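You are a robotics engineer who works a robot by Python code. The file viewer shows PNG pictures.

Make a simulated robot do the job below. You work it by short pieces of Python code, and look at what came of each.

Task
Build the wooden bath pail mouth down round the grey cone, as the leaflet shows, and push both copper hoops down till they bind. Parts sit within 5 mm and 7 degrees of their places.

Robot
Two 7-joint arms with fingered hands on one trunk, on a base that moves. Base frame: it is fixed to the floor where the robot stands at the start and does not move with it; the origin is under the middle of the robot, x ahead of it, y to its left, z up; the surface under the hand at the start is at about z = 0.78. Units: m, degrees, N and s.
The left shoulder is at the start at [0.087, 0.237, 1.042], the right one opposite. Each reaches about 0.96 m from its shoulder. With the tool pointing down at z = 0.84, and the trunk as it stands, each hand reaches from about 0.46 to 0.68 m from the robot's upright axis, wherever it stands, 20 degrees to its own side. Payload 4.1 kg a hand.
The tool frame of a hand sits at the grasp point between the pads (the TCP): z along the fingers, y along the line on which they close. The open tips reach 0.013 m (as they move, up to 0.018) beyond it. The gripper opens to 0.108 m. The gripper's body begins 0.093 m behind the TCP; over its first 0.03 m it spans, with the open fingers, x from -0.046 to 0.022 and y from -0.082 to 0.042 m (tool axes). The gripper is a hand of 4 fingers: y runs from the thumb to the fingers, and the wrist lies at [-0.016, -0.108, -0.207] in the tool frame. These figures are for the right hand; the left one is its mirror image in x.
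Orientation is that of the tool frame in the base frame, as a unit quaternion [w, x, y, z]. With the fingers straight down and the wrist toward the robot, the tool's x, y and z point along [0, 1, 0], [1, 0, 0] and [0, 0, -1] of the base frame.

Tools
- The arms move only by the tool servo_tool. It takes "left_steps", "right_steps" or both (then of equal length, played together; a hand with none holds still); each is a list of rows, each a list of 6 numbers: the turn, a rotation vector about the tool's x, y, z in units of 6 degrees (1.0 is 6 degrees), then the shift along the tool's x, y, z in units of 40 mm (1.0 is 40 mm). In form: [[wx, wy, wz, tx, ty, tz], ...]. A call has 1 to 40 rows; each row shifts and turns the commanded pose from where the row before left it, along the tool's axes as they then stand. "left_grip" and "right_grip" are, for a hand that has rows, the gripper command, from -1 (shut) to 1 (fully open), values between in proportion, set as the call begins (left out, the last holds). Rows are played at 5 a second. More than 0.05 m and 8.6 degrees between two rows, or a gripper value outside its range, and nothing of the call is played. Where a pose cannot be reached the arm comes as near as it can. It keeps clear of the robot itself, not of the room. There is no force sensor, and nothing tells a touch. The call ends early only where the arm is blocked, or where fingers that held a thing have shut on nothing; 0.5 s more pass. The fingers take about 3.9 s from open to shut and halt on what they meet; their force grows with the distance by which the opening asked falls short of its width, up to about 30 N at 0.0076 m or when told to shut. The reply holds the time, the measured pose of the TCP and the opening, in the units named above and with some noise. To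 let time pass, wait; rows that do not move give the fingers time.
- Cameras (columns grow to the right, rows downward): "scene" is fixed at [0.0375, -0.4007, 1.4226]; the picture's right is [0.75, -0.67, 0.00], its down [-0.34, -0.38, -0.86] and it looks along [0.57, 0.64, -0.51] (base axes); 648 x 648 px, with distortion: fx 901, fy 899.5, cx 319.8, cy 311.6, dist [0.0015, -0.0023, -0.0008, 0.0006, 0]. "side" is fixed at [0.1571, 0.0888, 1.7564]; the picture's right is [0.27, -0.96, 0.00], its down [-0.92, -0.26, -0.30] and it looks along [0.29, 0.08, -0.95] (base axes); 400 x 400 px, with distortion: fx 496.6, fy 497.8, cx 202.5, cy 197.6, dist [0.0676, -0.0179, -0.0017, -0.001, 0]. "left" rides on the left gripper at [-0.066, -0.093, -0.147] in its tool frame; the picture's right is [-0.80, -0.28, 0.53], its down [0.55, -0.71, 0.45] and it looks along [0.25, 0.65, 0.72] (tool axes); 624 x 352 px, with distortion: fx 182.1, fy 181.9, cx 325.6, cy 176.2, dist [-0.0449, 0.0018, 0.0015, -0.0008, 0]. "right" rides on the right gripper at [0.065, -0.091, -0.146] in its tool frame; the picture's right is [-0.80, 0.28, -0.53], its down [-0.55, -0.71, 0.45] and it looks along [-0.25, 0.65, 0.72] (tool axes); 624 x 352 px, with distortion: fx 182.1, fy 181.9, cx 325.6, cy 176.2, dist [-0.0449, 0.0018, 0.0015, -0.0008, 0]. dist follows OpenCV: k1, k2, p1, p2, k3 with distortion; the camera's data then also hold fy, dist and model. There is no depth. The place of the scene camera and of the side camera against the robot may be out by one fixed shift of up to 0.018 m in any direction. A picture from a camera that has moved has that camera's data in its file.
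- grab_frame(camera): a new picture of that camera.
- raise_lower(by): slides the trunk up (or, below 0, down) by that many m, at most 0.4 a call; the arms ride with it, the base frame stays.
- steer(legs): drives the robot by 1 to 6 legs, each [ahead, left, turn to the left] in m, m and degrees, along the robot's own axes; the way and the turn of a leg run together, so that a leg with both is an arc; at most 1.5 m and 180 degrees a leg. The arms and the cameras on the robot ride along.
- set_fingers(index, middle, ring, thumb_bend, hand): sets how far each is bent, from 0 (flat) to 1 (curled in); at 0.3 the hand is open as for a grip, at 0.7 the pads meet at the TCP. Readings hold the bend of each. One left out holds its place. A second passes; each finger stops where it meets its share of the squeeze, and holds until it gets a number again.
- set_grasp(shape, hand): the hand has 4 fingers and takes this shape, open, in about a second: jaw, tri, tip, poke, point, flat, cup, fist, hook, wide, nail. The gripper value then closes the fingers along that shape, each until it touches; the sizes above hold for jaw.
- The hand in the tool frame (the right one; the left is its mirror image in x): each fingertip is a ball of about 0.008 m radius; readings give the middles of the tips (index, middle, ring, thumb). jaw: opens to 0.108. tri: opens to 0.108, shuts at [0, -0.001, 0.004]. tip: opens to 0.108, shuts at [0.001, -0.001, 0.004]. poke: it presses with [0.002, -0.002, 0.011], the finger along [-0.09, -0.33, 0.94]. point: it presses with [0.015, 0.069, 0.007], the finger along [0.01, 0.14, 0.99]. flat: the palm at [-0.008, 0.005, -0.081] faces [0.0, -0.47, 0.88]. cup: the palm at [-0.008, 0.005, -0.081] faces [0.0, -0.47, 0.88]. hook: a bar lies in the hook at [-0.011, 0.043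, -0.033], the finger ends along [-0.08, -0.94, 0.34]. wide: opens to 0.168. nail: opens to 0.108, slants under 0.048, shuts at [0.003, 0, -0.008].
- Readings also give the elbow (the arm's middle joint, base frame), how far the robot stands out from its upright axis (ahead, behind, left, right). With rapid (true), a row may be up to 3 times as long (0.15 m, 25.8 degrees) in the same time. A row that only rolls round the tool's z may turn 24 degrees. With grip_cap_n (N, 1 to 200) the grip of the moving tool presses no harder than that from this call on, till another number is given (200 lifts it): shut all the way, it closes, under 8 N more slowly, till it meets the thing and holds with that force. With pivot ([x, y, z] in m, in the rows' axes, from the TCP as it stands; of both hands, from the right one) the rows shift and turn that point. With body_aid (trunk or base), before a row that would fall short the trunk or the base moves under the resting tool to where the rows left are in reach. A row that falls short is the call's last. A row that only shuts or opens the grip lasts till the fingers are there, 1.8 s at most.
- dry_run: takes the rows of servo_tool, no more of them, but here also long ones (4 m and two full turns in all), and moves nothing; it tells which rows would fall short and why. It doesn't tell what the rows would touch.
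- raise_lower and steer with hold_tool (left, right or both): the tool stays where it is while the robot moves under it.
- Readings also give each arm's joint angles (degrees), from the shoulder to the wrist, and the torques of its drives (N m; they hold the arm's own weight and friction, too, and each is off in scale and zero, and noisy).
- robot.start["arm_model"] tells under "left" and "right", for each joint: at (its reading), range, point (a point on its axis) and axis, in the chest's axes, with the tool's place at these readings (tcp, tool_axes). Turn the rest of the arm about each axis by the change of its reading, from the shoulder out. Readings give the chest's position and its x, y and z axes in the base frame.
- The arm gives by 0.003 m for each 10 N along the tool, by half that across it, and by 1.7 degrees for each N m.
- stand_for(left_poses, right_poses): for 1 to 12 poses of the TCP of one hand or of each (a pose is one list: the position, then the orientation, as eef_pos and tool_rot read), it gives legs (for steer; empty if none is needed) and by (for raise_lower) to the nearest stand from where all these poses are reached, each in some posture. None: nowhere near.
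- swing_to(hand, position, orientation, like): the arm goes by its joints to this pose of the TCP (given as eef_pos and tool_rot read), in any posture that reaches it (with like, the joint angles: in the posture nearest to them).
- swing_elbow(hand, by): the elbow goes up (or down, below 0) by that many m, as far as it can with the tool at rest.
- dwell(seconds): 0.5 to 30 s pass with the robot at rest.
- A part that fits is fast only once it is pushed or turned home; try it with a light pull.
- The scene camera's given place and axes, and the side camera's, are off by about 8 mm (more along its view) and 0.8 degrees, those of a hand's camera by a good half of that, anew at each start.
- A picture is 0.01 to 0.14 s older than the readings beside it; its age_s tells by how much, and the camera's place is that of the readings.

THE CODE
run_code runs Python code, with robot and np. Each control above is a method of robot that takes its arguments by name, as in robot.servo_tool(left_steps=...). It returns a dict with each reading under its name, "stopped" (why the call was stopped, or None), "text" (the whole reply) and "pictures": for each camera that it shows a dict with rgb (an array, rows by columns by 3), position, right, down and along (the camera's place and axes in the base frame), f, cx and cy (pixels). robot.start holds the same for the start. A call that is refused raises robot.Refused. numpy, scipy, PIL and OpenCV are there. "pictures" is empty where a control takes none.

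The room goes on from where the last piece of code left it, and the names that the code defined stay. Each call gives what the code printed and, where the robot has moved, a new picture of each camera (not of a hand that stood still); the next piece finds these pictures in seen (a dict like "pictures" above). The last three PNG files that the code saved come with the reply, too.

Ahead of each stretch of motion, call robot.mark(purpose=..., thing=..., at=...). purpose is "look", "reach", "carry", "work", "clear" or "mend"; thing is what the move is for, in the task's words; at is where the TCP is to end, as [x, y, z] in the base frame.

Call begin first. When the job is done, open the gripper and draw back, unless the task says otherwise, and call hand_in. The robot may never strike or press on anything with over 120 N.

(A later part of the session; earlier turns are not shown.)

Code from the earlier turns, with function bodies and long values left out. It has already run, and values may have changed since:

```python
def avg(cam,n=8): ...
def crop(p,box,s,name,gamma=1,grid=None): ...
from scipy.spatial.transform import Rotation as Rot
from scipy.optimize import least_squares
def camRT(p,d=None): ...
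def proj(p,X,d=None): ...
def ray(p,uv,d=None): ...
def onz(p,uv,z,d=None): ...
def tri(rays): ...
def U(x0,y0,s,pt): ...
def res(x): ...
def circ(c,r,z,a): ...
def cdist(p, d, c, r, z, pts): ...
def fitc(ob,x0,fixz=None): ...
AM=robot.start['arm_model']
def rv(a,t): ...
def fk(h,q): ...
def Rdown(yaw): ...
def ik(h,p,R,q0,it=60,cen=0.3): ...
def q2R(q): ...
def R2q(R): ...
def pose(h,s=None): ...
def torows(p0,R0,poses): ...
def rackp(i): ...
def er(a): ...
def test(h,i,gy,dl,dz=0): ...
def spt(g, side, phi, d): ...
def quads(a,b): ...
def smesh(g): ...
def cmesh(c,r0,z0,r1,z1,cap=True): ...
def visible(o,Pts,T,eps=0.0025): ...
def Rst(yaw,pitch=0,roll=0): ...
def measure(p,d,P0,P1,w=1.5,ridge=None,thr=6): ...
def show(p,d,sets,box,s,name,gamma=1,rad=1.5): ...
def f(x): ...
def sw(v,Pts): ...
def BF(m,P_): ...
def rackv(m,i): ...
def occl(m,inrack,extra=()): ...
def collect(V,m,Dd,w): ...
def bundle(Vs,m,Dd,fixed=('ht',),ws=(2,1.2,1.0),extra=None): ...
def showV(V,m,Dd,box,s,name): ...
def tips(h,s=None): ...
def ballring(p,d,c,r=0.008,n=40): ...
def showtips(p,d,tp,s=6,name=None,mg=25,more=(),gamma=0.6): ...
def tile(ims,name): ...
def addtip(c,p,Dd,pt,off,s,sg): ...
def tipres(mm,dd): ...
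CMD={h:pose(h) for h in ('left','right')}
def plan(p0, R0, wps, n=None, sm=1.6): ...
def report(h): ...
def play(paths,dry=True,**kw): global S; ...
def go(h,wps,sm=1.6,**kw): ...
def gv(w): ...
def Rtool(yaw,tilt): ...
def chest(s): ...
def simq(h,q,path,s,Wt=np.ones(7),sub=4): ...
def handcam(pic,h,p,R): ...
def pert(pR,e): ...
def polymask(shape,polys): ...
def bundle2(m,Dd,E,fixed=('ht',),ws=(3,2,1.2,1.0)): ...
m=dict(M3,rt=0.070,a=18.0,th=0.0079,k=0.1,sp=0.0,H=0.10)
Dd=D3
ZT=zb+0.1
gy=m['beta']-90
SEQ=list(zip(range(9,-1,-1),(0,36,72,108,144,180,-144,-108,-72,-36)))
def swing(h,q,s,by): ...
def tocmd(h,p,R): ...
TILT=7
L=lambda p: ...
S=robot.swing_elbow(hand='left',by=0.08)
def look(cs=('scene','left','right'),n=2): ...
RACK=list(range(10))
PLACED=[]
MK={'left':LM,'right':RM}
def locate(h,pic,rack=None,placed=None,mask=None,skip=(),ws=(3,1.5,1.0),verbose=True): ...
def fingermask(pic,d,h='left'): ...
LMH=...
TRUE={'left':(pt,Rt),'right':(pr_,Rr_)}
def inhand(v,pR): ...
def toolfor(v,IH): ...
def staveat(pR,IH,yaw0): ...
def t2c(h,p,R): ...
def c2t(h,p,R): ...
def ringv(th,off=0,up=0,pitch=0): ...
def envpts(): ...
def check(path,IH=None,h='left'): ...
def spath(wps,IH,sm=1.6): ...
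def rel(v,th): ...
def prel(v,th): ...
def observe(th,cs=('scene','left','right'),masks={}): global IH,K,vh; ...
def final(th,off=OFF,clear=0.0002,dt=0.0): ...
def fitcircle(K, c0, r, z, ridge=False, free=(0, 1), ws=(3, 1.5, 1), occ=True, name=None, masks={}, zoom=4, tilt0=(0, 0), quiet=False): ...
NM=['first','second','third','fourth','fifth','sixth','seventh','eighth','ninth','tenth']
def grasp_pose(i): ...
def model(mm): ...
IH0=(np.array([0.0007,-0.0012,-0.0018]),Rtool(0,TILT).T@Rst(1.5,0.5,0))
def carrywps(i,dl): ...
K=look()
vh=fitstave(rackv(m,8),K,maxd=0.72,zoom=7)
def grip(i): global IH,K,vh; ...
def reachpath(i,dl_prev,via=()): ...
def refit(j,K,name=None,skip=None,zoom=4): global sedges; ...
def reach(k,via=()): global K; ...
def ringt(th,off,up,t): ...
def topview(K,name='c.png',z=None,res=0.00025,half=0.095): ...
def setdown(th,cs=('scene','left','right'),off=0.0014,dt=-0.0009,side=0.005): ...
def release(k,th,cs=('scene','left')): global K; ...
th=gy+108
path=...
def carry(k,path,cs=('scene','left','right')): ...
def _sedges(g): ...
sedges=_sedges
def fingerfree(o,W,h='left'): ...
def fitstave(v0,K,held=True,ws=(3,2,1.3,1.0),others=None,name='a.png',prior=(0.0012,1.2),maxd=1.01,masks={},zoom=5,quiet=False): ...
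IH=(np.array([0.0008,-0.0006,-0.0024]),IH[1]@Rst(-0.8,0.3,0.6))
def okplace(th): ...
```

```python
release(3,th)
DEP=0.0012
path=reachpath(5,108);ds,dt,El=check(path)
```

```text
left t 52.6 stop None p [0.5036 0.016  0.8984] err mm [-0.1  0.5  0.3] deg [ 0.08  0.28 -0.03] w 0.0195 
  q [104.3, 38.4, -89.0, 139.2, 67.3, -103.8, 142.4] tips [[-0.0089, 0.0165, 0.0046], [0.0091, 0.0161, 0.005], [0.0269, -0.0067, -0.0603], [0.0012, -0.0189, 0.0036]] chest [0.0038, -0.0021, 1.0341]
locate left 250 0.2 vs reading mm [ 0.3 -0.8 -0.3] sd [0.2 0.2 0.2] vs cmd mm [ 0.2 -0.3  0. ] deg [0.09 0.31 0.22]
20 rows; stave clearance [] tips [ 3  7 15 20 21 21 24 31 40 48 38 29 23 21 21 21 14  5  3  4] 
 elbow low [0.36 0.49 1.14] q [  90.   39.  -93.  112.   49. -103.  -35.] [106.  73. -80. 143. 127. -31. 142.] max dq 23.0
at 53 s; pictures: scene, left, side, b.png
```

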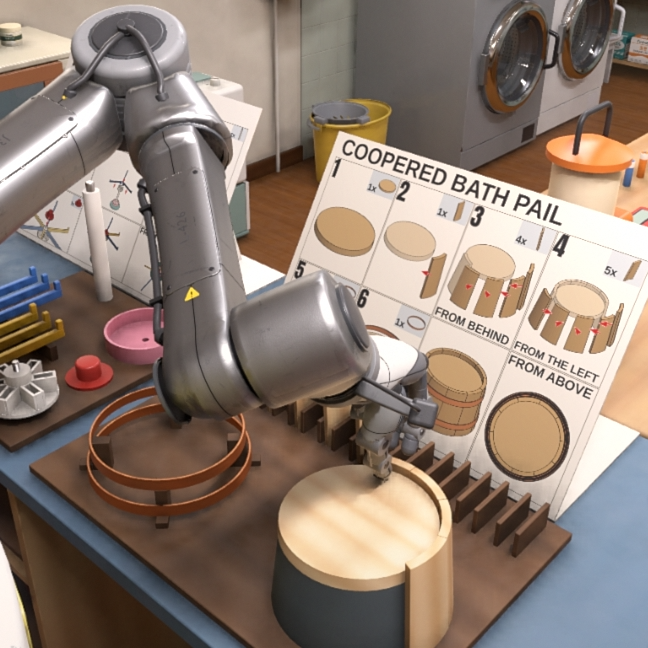

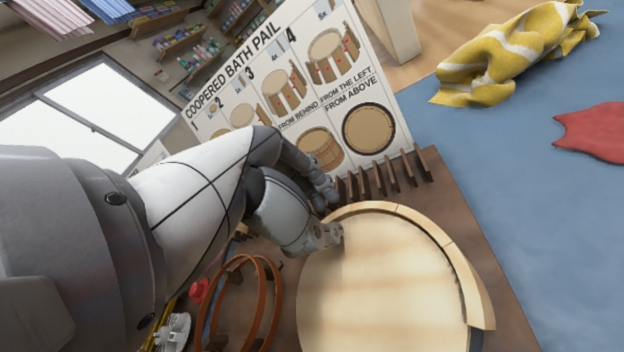

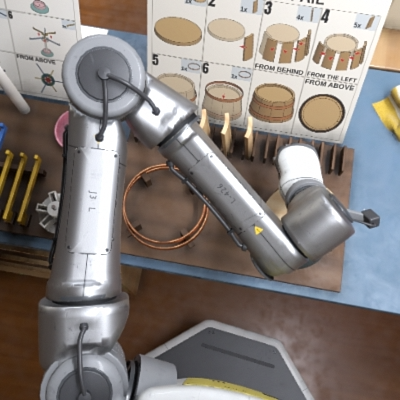

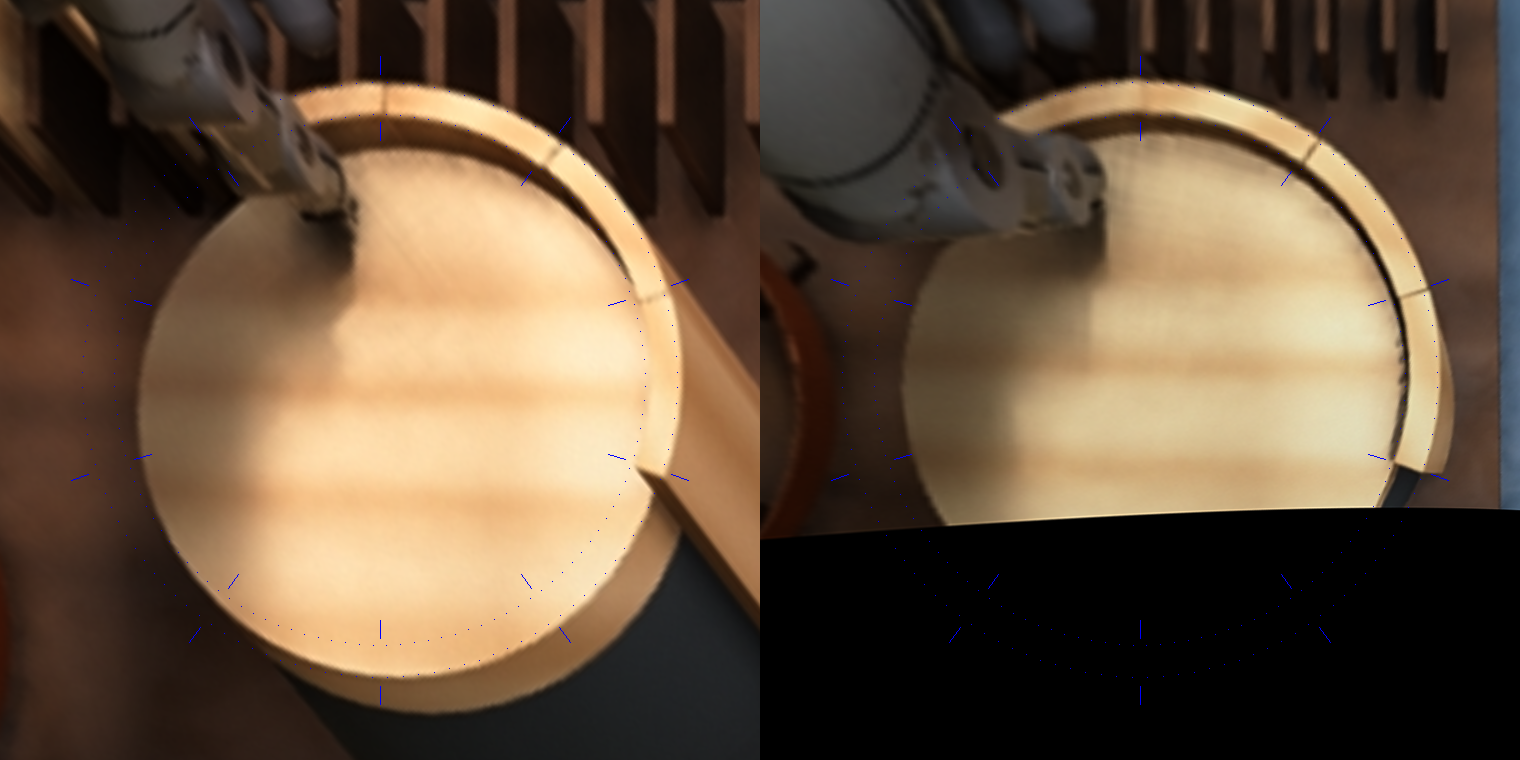

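```python
def sols(h,p,R,n=25,dz=0,seed=0):
    c,Rc=chest(S);c=c+[0,0,dz];pp=Rc.T@(p-c);RR=Rc.T@R;rg=np.array(AM[h]['range']);out=[];rs=np.random.RandomState(seed)
    for ez in np.arange(0.95,1.42,0.06)+dz:
        got=[]
        for t in range(6):
            q=np.array([90,40,-80,120,rs.uniform(-150,150),(-70,70)[t%2],rs.uniform(-150,150)],float)
            for k in range(40):
                x,Rq,ps,ax=fk(h,q);J=np.r_[np.cross(ax,x-ps).T,ax.T,[np.r_[np.cross(ax[:3],ps[3]-ps[:3])[:,2],0,0,0,0]]]
                e=np.r_[pp-x,Rot.from_matrix(RR@Rq.T).as_rotvec(),ez-c[2]-ps[3][2]]
                if np.abs(e).max()<1e-4:break
                dq=np.linalg.solve(J.T@J+1e-5*np.eye(7),J.T@e);q=q+np.degrees(dq*min(1,0.5/np.abs(dq).max()))
            q=(q+180)%360-180
            if np.abs(e).max()<1e-3 and (q[:4]>rg[:4,0]-5).all() and (q[:4]<rg[:4,1]+5).all() and not any(np.abs(q-g).max()<2 for g in got): got.append(q);out.append((ez,q,np.minimum(q-rg[:,0],rg[:,1]-q).min()))
    return out
for dl in (144,180,-144,-108,-72):
    print(dl)
    for ez,q,mg in sols('left',*toolfor(ringv(gy+dl,0.002,0.008),IH0)):
        if q[5]<0: print('  ',round(ez,2),q.round(),round(mg))
```

```text
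144
   0.95 [  72.   19.  -52.  132.   88. -159.  178.] -44
   1.01 [  80.   25.  -60.  132.   91. -148.  179.] -33
   1.07 [  88.   29.  -67.  132.   93. -137.  178.] -22
   1.13 [  97.   32.  -76.  132.   95. -126.  177.] -11
   1.19 [ 106.   33.  -85.  132.   97. -115.  176.] -4
   1.25 [ 117.   33.  -95.  132.   99. -103.  174.] -2
   1.31 [ 129.   30. -107.  132.  102.  -89.  172.] 0
   1.37 [ 147.   20. -123.  131.  110.  -66.  166.] 6
180
   0.95 [  72.   16.  -43.  120.  139. -158. -113.] -43
   1.01 [  80.   22.  -53.  122.  129. -146. -129.] -31
   1.07 [  88.   27.  -62.  123.  125. -136. -139.] -21
   1.13 [  97.   30.  -72.  123.  123. -125. -146.] -10
   1.19 [ 107.   31.  -82.  123.  124. -115. -153.] 0
   1.25 [ 118.   30.  -93.  123.  126. -104. -159.] 11
   1.31 [ 130.   27. -106.  122.  130.  -91. -168.] 4
-144
   0.95 [  72.   17.  -41.  114.  143. -139.  -86.] -24
   1.01 [  79.   23.  -51.  115.  140. -130.  -99.] -15
   1.07 [  88.   28.  -60.  115.  139. -121. -108.] -6
   1.13 [  97.   30.  -71.  115.  140. -113. -117.] 2
   1.19 [ 107.   32.  -81.  115.  142. -105. -126.] 10
   1.25 [ 118.   30.  -93.  114.  146.  -96. -136.] 18
   1.31 [ 131.   25. -108.  113.  153.  -87. -150.] 11
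-108
   0.95 [  70.   21.  -40.  114.  136. -118.  -68.] -3
   1.01 [  78.   27.  -50.  114.  138. -109.  -77.] 6
   1.07 [  87.   31.  -60.  113.  141. -101.  -85.] 14
   1.13 [ 96.  34. -71. 113. 146. -94. -94.] 18
   1.19 [ 106.   35.  -82.  112.  151.  -87. -103.] 13
   1.25 [ 117.   33.  -95.  110.  159.  -81. -115.] 5
   1.31 [ 130.   27. -111.  108.  171.  -77. -131.] -7
-72
   0.95 [ 69.  26. -41. 118. 124. -95. -48.] 20
   1.01 [ 76.  32. -50. 118. 129. -85. -54.] 26
   1.07 [ 85.  37. -60. 117. 135. -77. -61.] 27
   1.13 [ 94.  40. -71. 116. 142. -70. -69.] 22
   1.19 [105.  40. -82. 115. 151. -64. -79.] 13
   1.25 [116.  38. -96. 112. 164. -60. -92.] 0
   1.31 [ 129.   32. -112.  108. -178.  -59. -111.] -14
at 53 s; pictures: none, as the robot has not moved
```

```python
def nomcarry(i,dl,start,vias):
    th=gy+dl;v_=rackv(m,i)
    wps=[(v_+[0,0.003,0.046,0,0,0],0.015)]+[(np.r_[x,y,ZT+z,gy+a,0,0],0.03) for x,y,z,a in vias]+[(ringt(th,0.026,0.034,0.016),0.03),(ringt(th,0.0105,0.015,0.009),0.014),(ringt(th,0.001,0.008,0),0.014)]
    return plan(*start,[(*toolfor(w[0],IH0),w[1]) for w in wps])
def dry(path,h='left',n=38):
    idx=np.unique(np.linspace(0,len(path)-1,min(n,len(path))).round().astype(int))
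    return robot.dry_run(**{h+'_steps':torows(*CMD[h],[path[j] for j in idx])})['text'].split('\n')[0]
p1=reachpath(5,108);p2=nomcarry(5,144,p1[-1],[(0.555,0.085,0.044,40)])
print(dry(p1+p2))
for q,e in simq('left',S['left_joint angles'],p1+p2,S)[::3]:print(q.round(),e.round(2))
for dz in (0.12,0.25):
    print(dz)
    for ez,q,mg in sols('left',*toolfor(ringv(gy+144,0.002,0.008),IH0),dz=dz):
        if q[5]<0: print('  ',round(ez,2),q.round(),round(mg))
```

```text
left hand would fall short: row 31 (row 31: joint 3, 4 at its end (1 is at the shoulder); short by 0.007 m and 8.0 degrees; another posture of the arm reaches the last pose; with body_aid the robot looks for a place from which the rows are in reach)
[ 104.   39.  -89.  139.   67. -103.  142.] [0.45 0.31 1.18]
[104.  45. -87. 141.  63. -98. 131.] [0.43 0.34 1.19]
[ 98.  58. -88. 143.  50. -78. 104.] [0.4  0.43 1.17]
[ 95.  69. -88. 139.  52. -52.  74.] [0.35 0.49 1.16]
[ 99.  73. -93. 131.  82. -32.  28.] [0.33 0.5  1.18]
[ 93.  71. -80. 115. 124. -44. -28.] [0.34 0.5  1.16]
[ 89.  69. -80. 113. 125. -44. -35.] [0.36 0.5  1.14]
[ 90.  69. -79. 112. 126. -46. -35.] [0.35 0.5  1.15]
[ 96.  72. -83. 118. 120. -40. -20.] [0.34 0.5  1.17]
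[102.  73. -96. 133.  73. -33.  40.] [0.33 0.5  1.19]
[ 98.  70. -92. 141.  51. -55.  80.] [0.35 0.49 1.18]
[ 139.   53. -138.  144.   40.  -49.  131.] [0.31 0.35 1.35]
[ 155.   31. -146.  144.   58.  -43.  156.] [0.26 0.2  1.41]
[ 159.   20. -138.  140.   94.  -45.  158.] [0.24 0.12 1.41]
[ 158.   16. -132.  133.  116.  -54.  159.] [0.24 0.09 1.39]
[ 156.   12. -130.  130.  117.  -54.  160.] [0.25 0.07 1.38]
0.12
   1.07 [  72.   24.  -77.  130.   70. -138.  174.] -23
   1.13 [  81.   26.  -84.  130.   76. -128.  178.] -13
   1.19 [  91.   27.  -92.  130.   80. -118. -180.] -8
   1.25 [ 100.   26. -100.  130.   84. -107. -178.] -6
   1.31 [ 111.   24. -109.  130.   87.  -94. -177.] -5
   1.37 [ 123.   17. -120.  130.   92.  -77. -177.] -5
0.25
   1.2 [  75.   22. -100.  121.   61. -117.  177.] -5
   1.26 [  85.   20. -109.  121.   68. -106. -177.] -5
   1.32 [  96.   16. -118.  121.   74.  -93. -173.] -1
   1.38 [ 108.    8. -128.  121.   80.  -77. -170.] 2
at 53 s; pictures: scene, side
```

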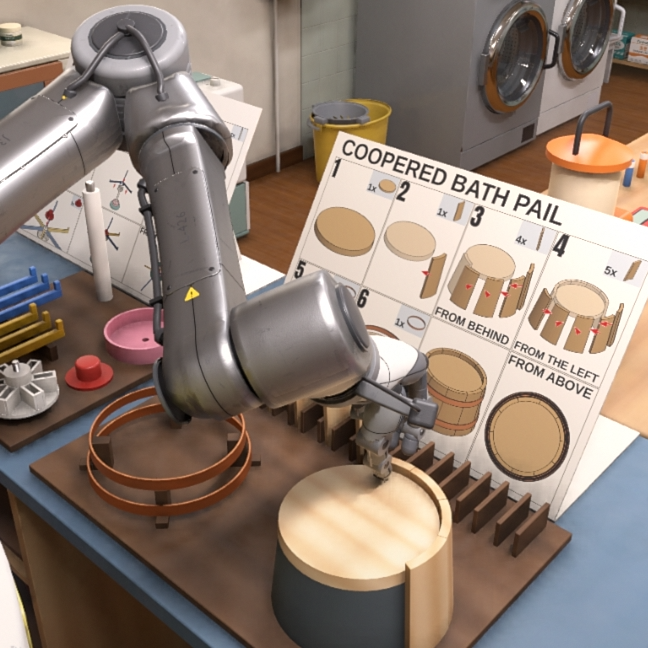

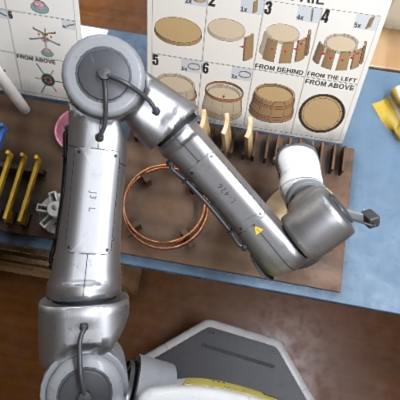

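```python
VIA=[(0.572,0.075,0.046,35),(0.545,0.062,0.044,100)]
p2=nomcarry(5,144,p1[-1],VIA)
print(dry(p1+p2))
for q,e in simq('left',S['left_joint angles'],p1+p2,S)[20::2]:print(q.round(),e.round(2))
```

```text
every row is in reach
[ 89.  69. -80. 113. 125. -45. -35.] [0.35 0.5  1.14]
[ 91.  70. -78. 112. 128. -47. -35.] [0.35 0.5  1.15]
[ 96.  71. -83. 117. 120. -40. -20.] [0.34 0.5  1.17]
[103.  71. -95. 127.  90. -30.  20.] [0.33 0.49 1.2 ]
[101.  70. -94. 133.  63. -39.  57.] [0.35 0.49 1.19]
[100.  67. -93. 137.  52. -53.  79.] [0.36 0.47 1.18]
[101.  62. -93. 139.  51. -69.  97.] [0.38 0.45 1.19]
[104.  56. -93. 139.  55. -83. 113.] [0.4  0.41 1.2 ]
[107.  50. -92. 139.  64. -94. 129.] [0.41 0.37 1.21]
[ 110.   45.  -91.  139.   77. -103.  146.] [0.42 0.34 1.22]
[ 112.   41.  -90.  137.   91. -108.  163.] [0.43 0.31 1.23]
[123.  36. -99. 135. 101. -98. 172.] [0.4  0.26 1.29]
[ 129.   31. -106.  132.  102.  -89.  172.] [0.39 0.21 1.31]
at 53 s; pictures: scene, side
```

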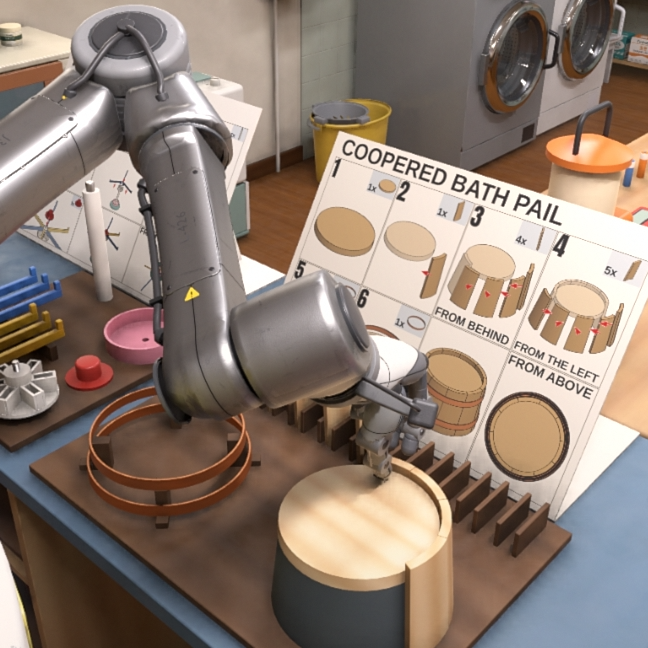

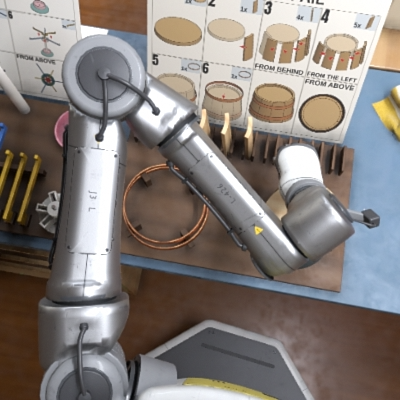

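```python
EO=np.array([-0.0017,0.0006,-0.0001])
def tv(x,y,dl,z=0.033): return (np.array([x,y,ZT+z]),Rtool(gy+dl-1,TILT),0.035)
IH0=(np.array([0.0007,-0.0010,-0.0016]),IH0[1])
reach(4,[tv(0.56,0.065,55)]);topview({'scene':K['scene'],'left':K['left']},'b.png')
def carrypath(k,vias,last=None):
    th=gy+SEQ[k][1];v_=staveat(c2t('left',*CMD['left']),IH,gy)
    return spath([(v_+[0,0.003,0.046,0,0,0],0.015)]+[(np.r_[x,y,ZT+z,gy+a,0,0],0.03) for x,y,z,a in vias]+(last or [(ringt(th,0.026,0.034,0.016),0.028),(ringt(th,0.0105,0.015,0.009),0.014)]),IH)
th=gy+144;path=carrypath(4,VIA);ds,dt,El=check(path,IH)
```

```text
20 rows; stave clearance [] tips [ 3  7 15 20 20 22 29 39 48 39 31 25 21 21 21 21 14  5  4  4] 
 elbow low [0.36 0.5  1.14] q [  89.   39.  -93.  112.   49. -103.  -35.] [106.  72. -79. 141. 127. -32. 142.] max dq 22.0
left t 57.0 stop None p [0.5843 0.1183 0.8908] err mm [-0.7  0.7  0.1] deg [0.29 0.37 0.04] w 0.0239 
  q [91.0, 68.8, -81.9, 113.5, 125.4, -43.4, -34.4] tips [[-0.0101, 0.0197, 0.0052], [0.0091, 0.0194, 0.0049], [0.027, -0.0082, -0.0596], [0.0009, -0.0218, 0.0032]] chest [0.004, -0.0012, 1.0328]
locate left 375 0.11 vs reading mm [-1.2  0.5 -0. ] sd [0.1 0.1 0.2] vs cmd mm [-1.8  1.2  0.1] deg [ 0.44  0.36 -0.02]
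grasp error mm [-0.1  0.6  0.2]
0 {'top_r': 1.1, 'top_t': -0.6, 'foot_r': 0.5, 'foot_t': -0.8, 'z': -0.5, 'yaw': -2.6, 'pitch': 0.3, 'roll': 0.2}
3 {'top_r': 0.7, 'top_t': -0.6, 'foot_r': 0.3, 'foot_t': -0.8, 'z': -0.3, 'yaw': -0.4, 'pitch': 0.2, 'roll': -0.1}
left t 58.5 stop None p [0.5843 0.1182 0.8911] err mm [-0.7  0.6  0.4] deg [0.29 0.26 0.05] w 0.0017 
  q [91.0, 68.8, -81.9, 113.5, 125.3, -43.4, -34.4] tips [[-0.01, 0.0075, 0.0049], [0.0103, 0.0084, 0.0042], [0.0276, -0.0073, -0.0651], [-0.0012, -0.0111, 0.0034]] chest [0.0039, -0.0012, 1.0328]
locate left 332 0.11 vs reading mm [-1.1  0.6  0.1] sd [0.1 0.1 0.2] vs cmd mm [-1.8  1.2  0.5] deg [0.44 0.25 0.  ]
stave [  0.5831   0.1195   0.892  -82.9663   0.0152   0.0153] moved [-0.3 -0.2  0.4  1.3  0.   0. ] sd [0.17 0.21 0.23 0.43 0.26 0.25] {'scene': 45, 'left': 55}
in hand [-0.0533 -0.5982 -0.9412]
25 rows; stave clearance [ 2  3  3 10 18 20 20 20 20 20 19 19 19 19 18 18 18 20 26 26 23 23 20 12 10] tips [23 23 26 35 44 51 60 70 78 77 75 71 66 63 59 56 50 43 38 35 35 35 26 15 11] 
 elbow low [0.35 0.49 1.15] q [  91.   33. -105.  112.   51. -105.  -35.] [129.  71. -80. 139. 128. -28. 172.] max dq 23.0
at 58 s; pictures: scene, left, side, c.png, b.png
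```

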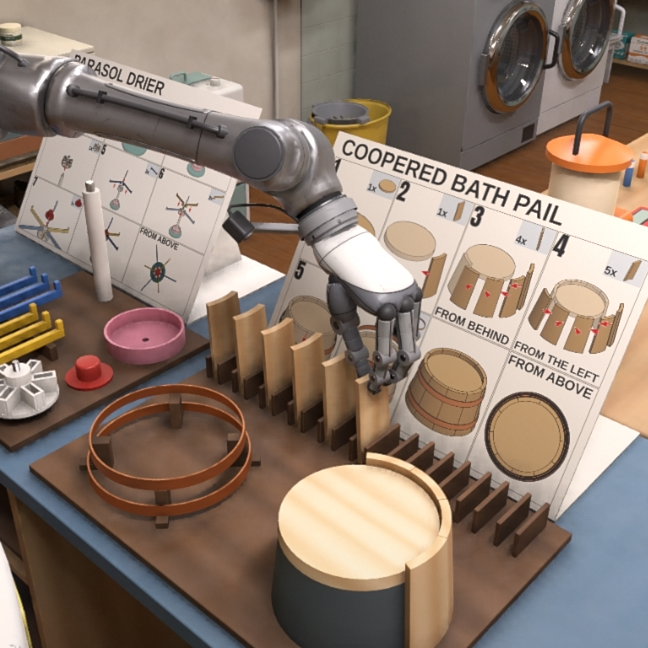

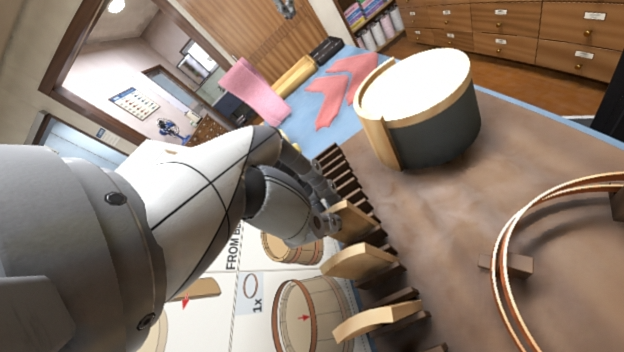

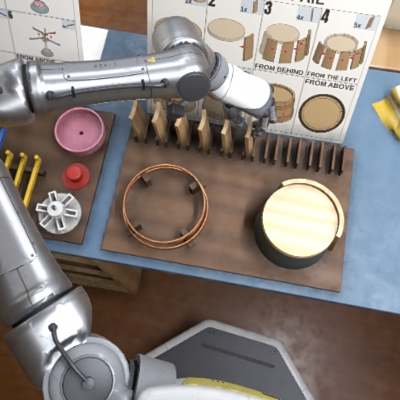

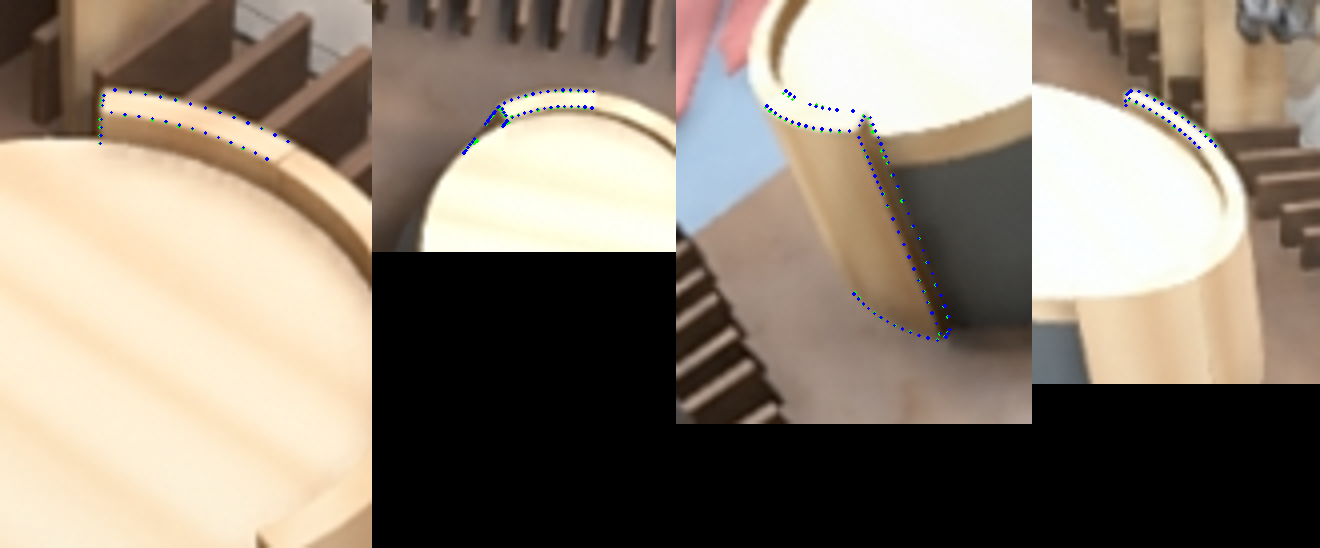

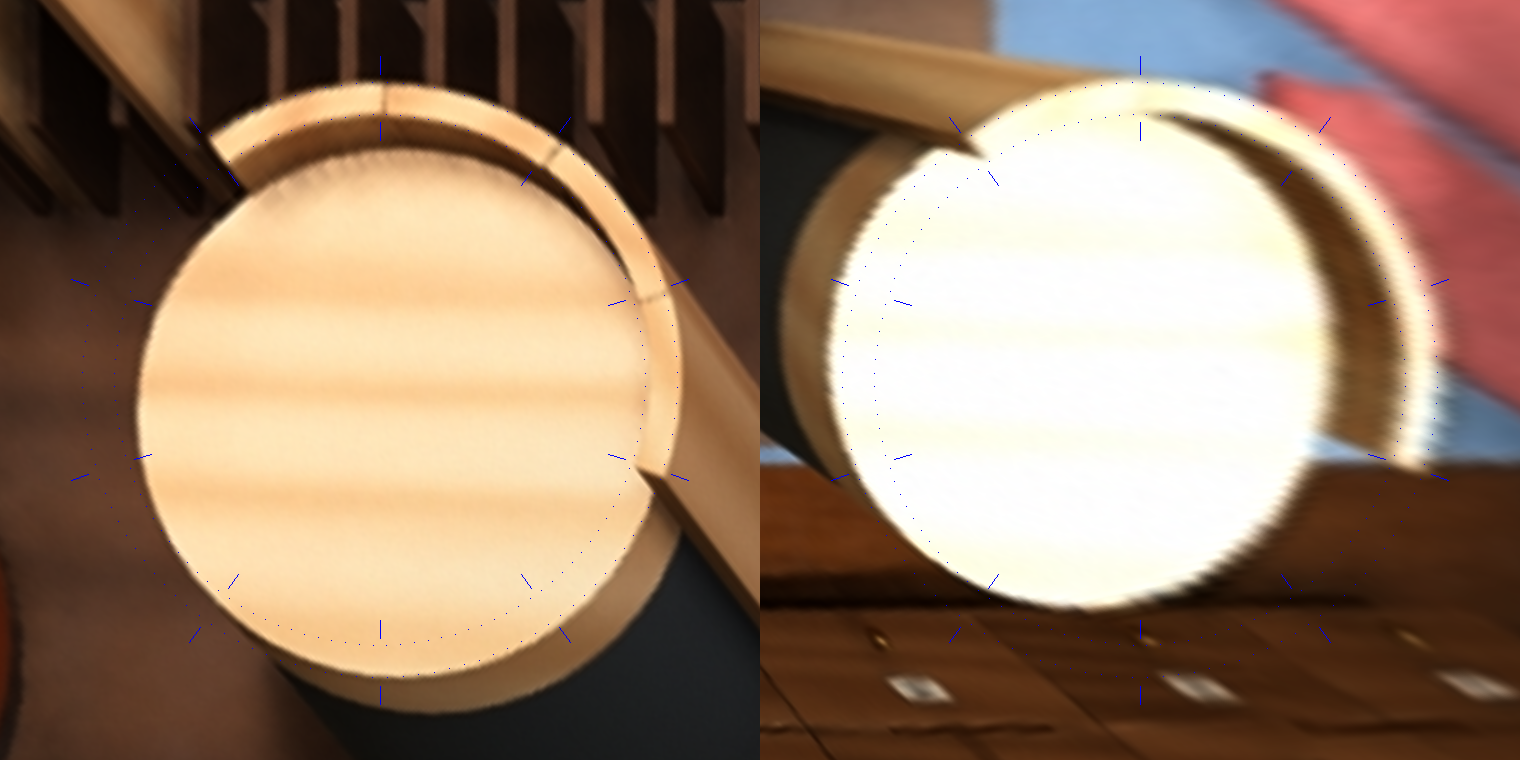

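```python
carry(4,path)
```

```text
left t 64.0 stop None p [0.4695 0.0596 0.9048] err mm [-1.8 -0.8 -0.5] deg [ 0.45  0.28 -0.09] w 0.0025 
  q [125.8, 33.8, -102.1, 134.6, 101.2, -93.7, 172.5] tips [[-0.01, 0.0075, 0.0049], [0.01, 0.0073, 0.005], [0.0271, -0.0053, -0.0713], [-0.0012, -0.0111, 0.0034]] chest [0.0026, -0.0027, 1.0349]
elbow [0.3967, 0.2418, 1.2977]
locate left 281 0.21 vs reading mm [0.5 0.1 0.7] sd [0.3 0.2 0.2] vs cmd mm [-1.3 -0.7  0.2] deg [ 0.58  0.27 -0.11]
stave [ 0.4693  0.0586  0.9074 59.0756  0.8477 -0.4918] moved [-0.3 -0.4  1.  -0.6  1.  -0.6] sd [0.22 0.33 0.4  0.52 0.78 0.36] {'scene': 57, 'left': 41, 'right': 53}
{'top_r': 8.6, 'top_t': 7.7, 'foot_r': 7.1, 'foot_t': 6.8, 'z': 15.7, 'yaw': -0.7, 'pitch': 0.8, 'roll': -0.5}
thumb over disc mm 10.4 in hand [-0.0071 -1.0148 -2.0054]
at 64 s; pictures: scene, left, side, a.png
```

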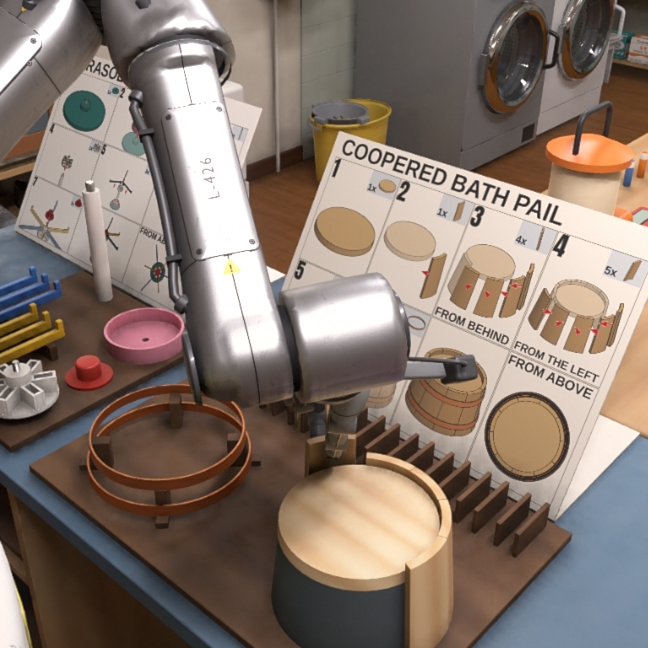

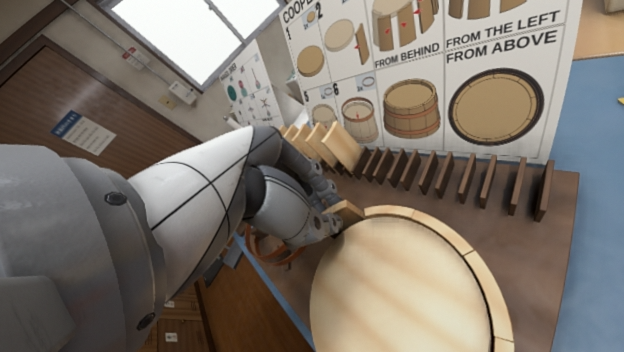

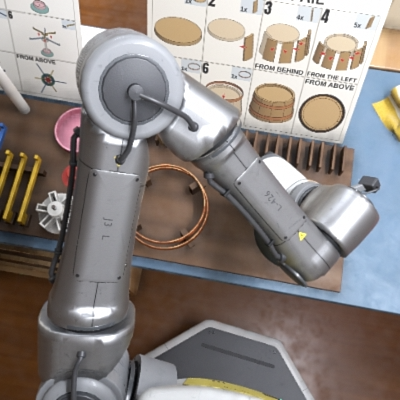

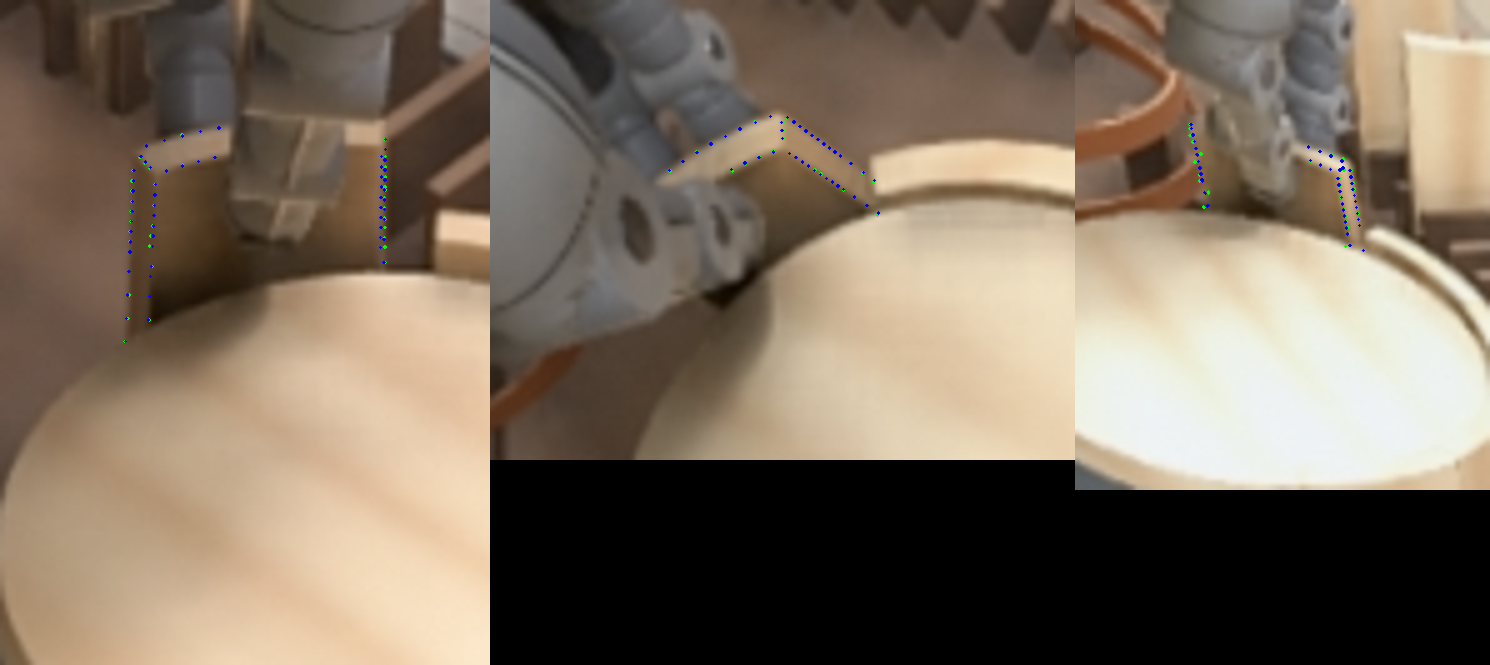

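```python
IH=inhand(vh+[0,0,0,0.7,-0.3,0.25],TRUE['left'])
setdown(th,dt=-0.0005);okplace(th);release(4,th)
```

```text
left t 65.5 stop None p [0.4749 0.0505 0.8992] err mm [0.1 0.5 0.4] deg [ 0.26  0.11 -0.19] w 0.0022 
  q [126.1, 31.5, -103.1, 132.7, 101.0, -93.0, 172.6] tips [[-0.01, 0.0075, 0.0049], [0.0096, 0.0074, 0.0048], [0.0271, -0.0053, -0.0713], [-0.0012, -0.0111, 0.0034]] chest [0.0027, -0.0028, 1.0346]
locate left 242 0.18 vs reading mm [ 0.2  0.  -0.8] sd [0.2 0.2 0.2] vs cmd mm [ 0.3  0.5 -0.4] deg [ 0.11 -0.1  -0.1 ]
stave [ 0.4744  0.0496  0.8995 59.6341  0.1683 -0.3453] moved [ 0.   0.2 -0.8 -0.1 -0.1  0.2] sd [0.23 0.35 0.42 0.65 1.02 0.54] {'scene': 36, 'left': 23, 'right': 35}
{'top_r': 3.4, 'top_t': -1.2, 'foot_r': 3.1, 'foot_t': -1.8, 'z': 7.8, 'yaw': -0.1, 'pitch': 0.2, 'roll': -0.3}
thumb over disc mm 3.3 in hand [ 0.0576 -0.9653 -1.2042]
left t 67.0 stop None p [0.4749 0.0505 0.8993] err mm [0.1 0.5 0.5] deg [ 0.26  0.11 -0.19] w 0.0174 
  q [126.1, 31.5, -103.1, 132.8, 101.0, -92.9, 172.6] tips [[-0.009, 0.0173, 0.0036], [0.0094, 0.0167, 0.0036], [0.0277, -0.0083, -0.0595], [0.0004, -0.0166, 0.0029]] chest [0.0027, -0.0028, 1.0346]
locate left 241 0.18 vs reading mm [ 0.2 -0.  -0.8] sd [0.2 0.2 0.2] vs cmd mm [ 0.3  0.5 -0.2] deg [ 0.09 -0.09 -0.09]
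at 67 s; pictures: scene, left, side, a.png, b.png
```

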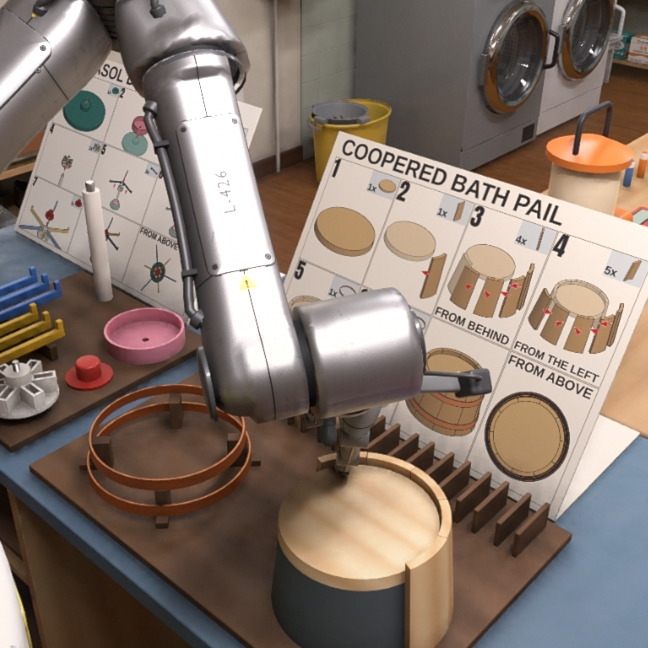

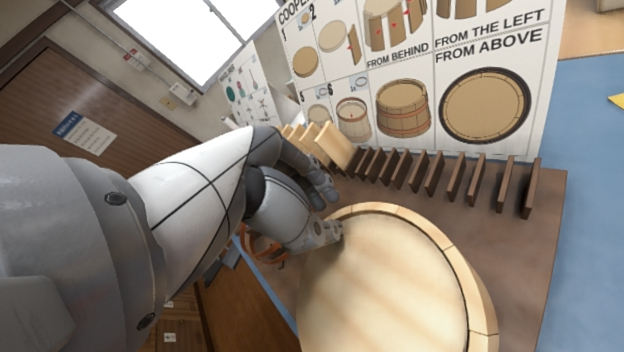

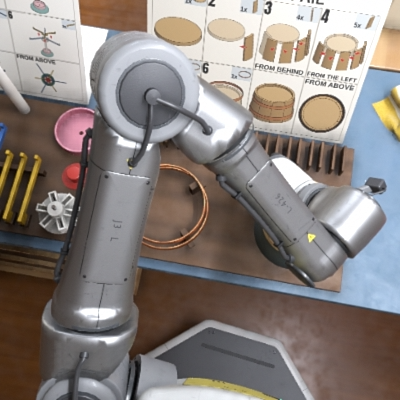

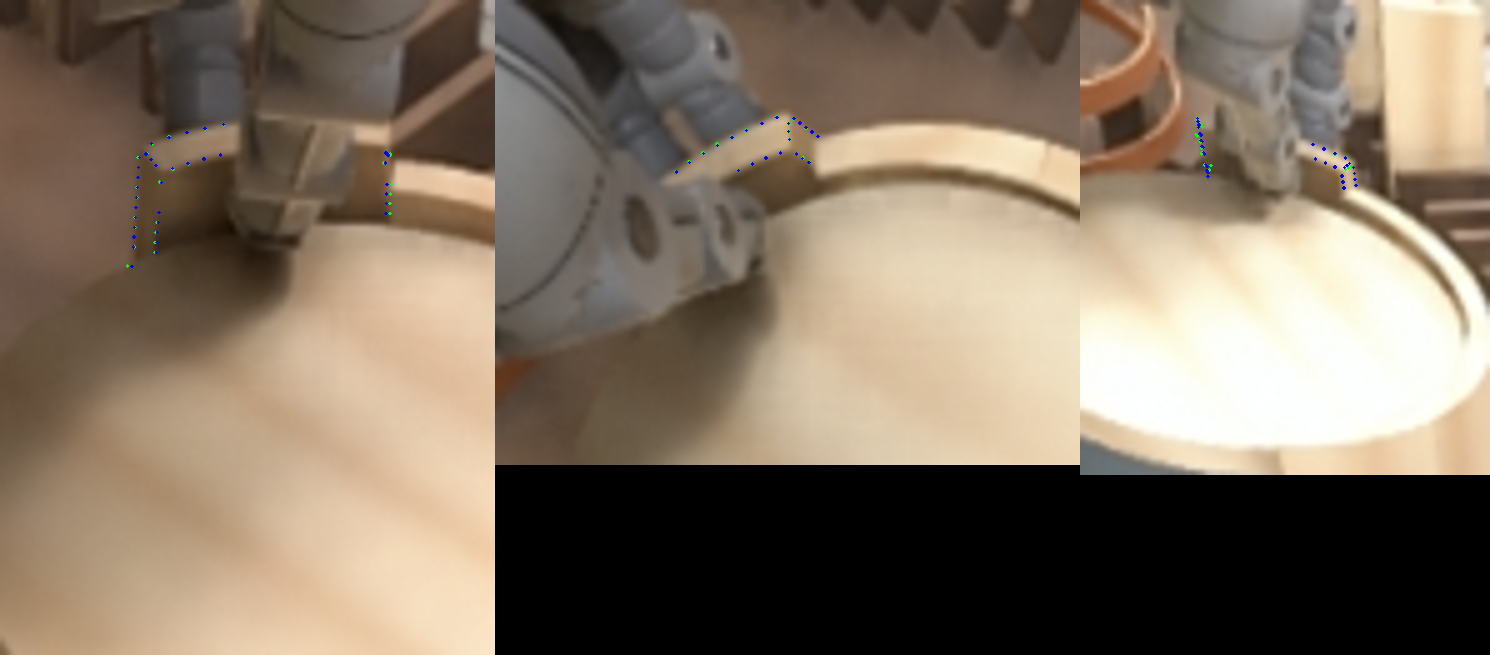

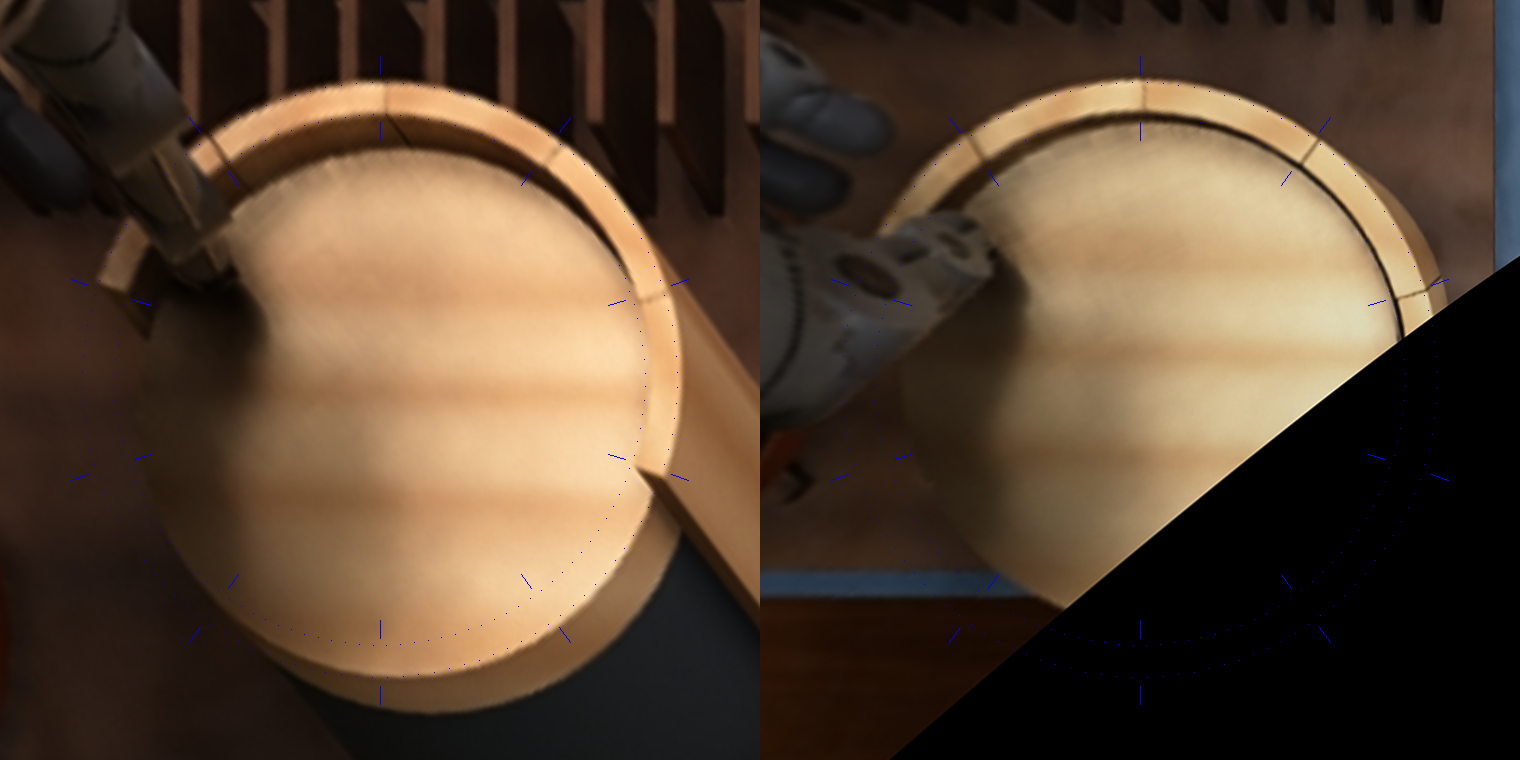

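```python
p1=reachpath(4,144,[tv(0.545,0.062,100),tv(0.572,0.085,40)])
for q,e in simq('left',S['left_joint angles'],p1,S)[::2]:print(q.round(),e.round(2))
print(dry(p1))
for dl,vias in ((180,[(0.572,0.10,0.046,35),(0.55,0.07,0.044,100),(0.48,0.09,0.04,150)]),(-180,[(0.545,0.125,0.046,-25),(0.47,0.10,0.044,-100)])):
    p2=nomcarry(4,dl,p1[-1],vias);print(dl,dry(p1+p2))
    for q,e in simq('left',S['left_joint angles'],p1+p2,S)[len(p1)::3]:print(q.round(),e.round(2))
```

```text
[ 126.   32. -103.  132.  101.  -93.  172.] [0.4  0.23 1.3 ]
[ 128.   34. -102.  132.  101.  -94.  168.] [0.39 0.24 1.31]
[ 125.   39. -104.  136.   88.  -91.  157.] [0.39 0.27 1.3 ]
[ 122.   45. -107.  138.   73.  -85.  143.] [0.39 0.32 1.29]
[ 119.   52. -109.  139.   59.  -76.  128.] [0.38 0.36 1.27]
[ 116.   58. -111.  139.   50.  -65.  114.] [0.37 0.41 1.25]
[ 114.   64. -112.  138.   45.  -51.   97.] [0.35 0.44 1.24]
[ 114.   68. -115.  134.   48.  -34.   79.] [0.34 0.46 1.24]
[ 122.   69. -126.  130.   63.  -15.   52.] [0.32 0.46 1.27]
[ 116.   72. -111.  122.  123.  -24.  -15.] [0.31 0.48 1.25]
[103.  74. -95. 113. 138. -42. -43.] [0.32 0.5  1.2 ]
[100.  73. -94. 110. 139. -43. -49.] [0.33 0.5  1.19]
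[ 99.  73. -94. 111. 139. -42. -49.] [0.33 0.5  1.18]
every row is in reach
180 left hand would fall short: row 37, 38 (row 37: the arm would meet the robot's body; short by 0.011 m and 0.0 degrees; another posture of the arm reaches the last pose; with body_aid the robot looks for a place from which the rows are in reach)
[ 99.  73. -94. 110. 139. -43. -49.] [0.33 0.5  1.18]
[103.  75. -93. 111. 140. -45. -46.] [0.32 0.5  1.2 ]
[ 124.   70. -121.  125.  113.  -16.    0.] [0.3  0.46 1.28]
[ 120.   69. -122.  133.   48.  -28.   78.] [0.32 0.46 1.26]
[ 120.   63. -117.  138.   46.  -52.  105.] [0.34 0.43 1.27]
[ 124.   53. -115.  139.   58.  -70.  127.] [0.37 0.37 1.29]
[ 128.   45. -112.  138.   77.  -82.  146.] [0.37 0.31 1.31]
[ 131.   38. -109.  134.   98.  -88.  163.] [0.37 0.26 1.33]
[ 145.   26. -119.  129.  124.  -77.  172.] [0.31 0.16 1.38]
[ 153.   16. -125.  123.  145.  -71.  172.] [0.27 0.09 1.38]
[ 150.   12. -125.  119.  145.  -71.  172.] [0.28 0.07 1.36]
-180 every row is in reach
[ 99.  73. -94. 110. 139. -43. -49.] [0.33 0.5  1.18]
[101.  74. -91. 109. 142. -48. -50.] [0.32 0.5  1.19]
[ 99.  67. -84. 105. 148. -62. -65.] [0.36 0.48 1.18]
[ 97.  61. -80. 100. 150. -78. -79.] [0.39 0.45 1.17]
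[ 97.  54. -78.  98. 150. -92. -92.] [0.41 0.41 1.16]
[  97.   48.  -76.   99.  148. -103. -103.] [0.43 0.38 1.16]
[  98.   43.  -74.  104.  145. -111. -114.] [0.44 0.34 1.16]
[ 102.   39.  -77.  110.  140. -115. -128.] [0.45 0.31 1.18]
[ 107.   37.  -80.  120.  134. -115. -143.] [0.44 0.29 1.2 ]
[ 108.   34.  -80.  127.  127. -115. -151.] [0.44 0.27 1.2 ]
[ 107.   31.  -82.  123.  123. -115. -153.] [0.45 0.25 1.19]
at 67 s; pictures: scene, side
```

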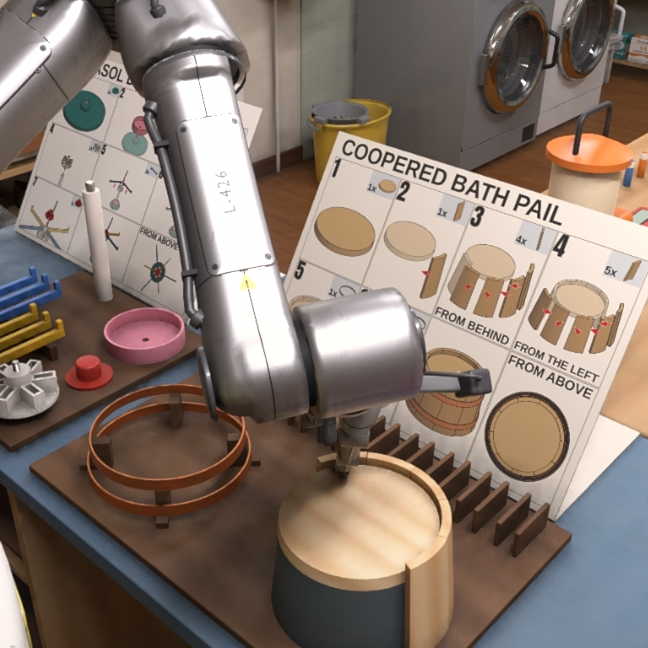

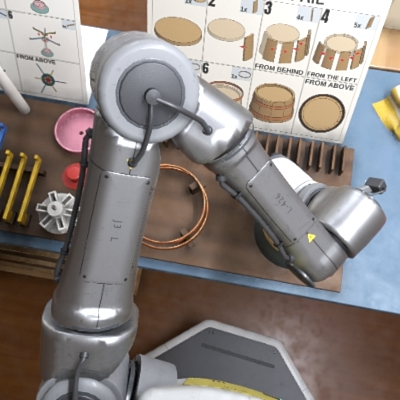

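```python
SEQ[5]=(4,-180);DEP=0.0015;EO=np.array([-0.0017,0.0009,0.0001])
reach(5,[tv(0.545,0.062,100),tv(0.570,0.075,45),(*tv(0.572,0.10,10),6.0)]);topview({'scene':K['scene'],'side':avg('side',2)},'b.png')
th=gy-180;path=carrypath(5,[(0.545,0.125,0.046,-25),(0.47,0.10,0.044,-100)]);ds,dt,El=check(path,IH)
```

```text
27 rows; stave clearance [] tips [ 1  5 14 20 21 22 26 34 42 48 52 57 62 68 73 69 64 59 54 50 44 28 19 13  3  2  2] 
 elbow low [0.34 0.48 1.21] q [ 108.   32. -146.  100.  -11.  -94.   35.] [ 137.   71. -102.  139.  102.   41.  172.] max dq 93.0
Traceback (most recent call last):
  File "code45", line 3, in <module>
    reach(5,[tv(0.545,0.062,100),tv(0.570,0.075,45),(*tv(0.572,0.10,10),6.0)]);topview({'scene':K['scene'],'side':avg('side',2)},'b.png')
    ~~~~~^^^^^^^^^^^^^^^^^^^^^^^^^^^^^^^^^^^^^^^^^^^^^^^^^^^^^^^^^^^^^^^^^^^^^
  File "code29", line 27, in reach
    assert dt.min()>0.002 and El[:,2].min()>0.96
           ^^^^^^^^^^^^^^^^^^^^^^^^^^^^^^^^^^^^^
AssertionError
at 67 s; pictures: none, as the robot has not moved
```

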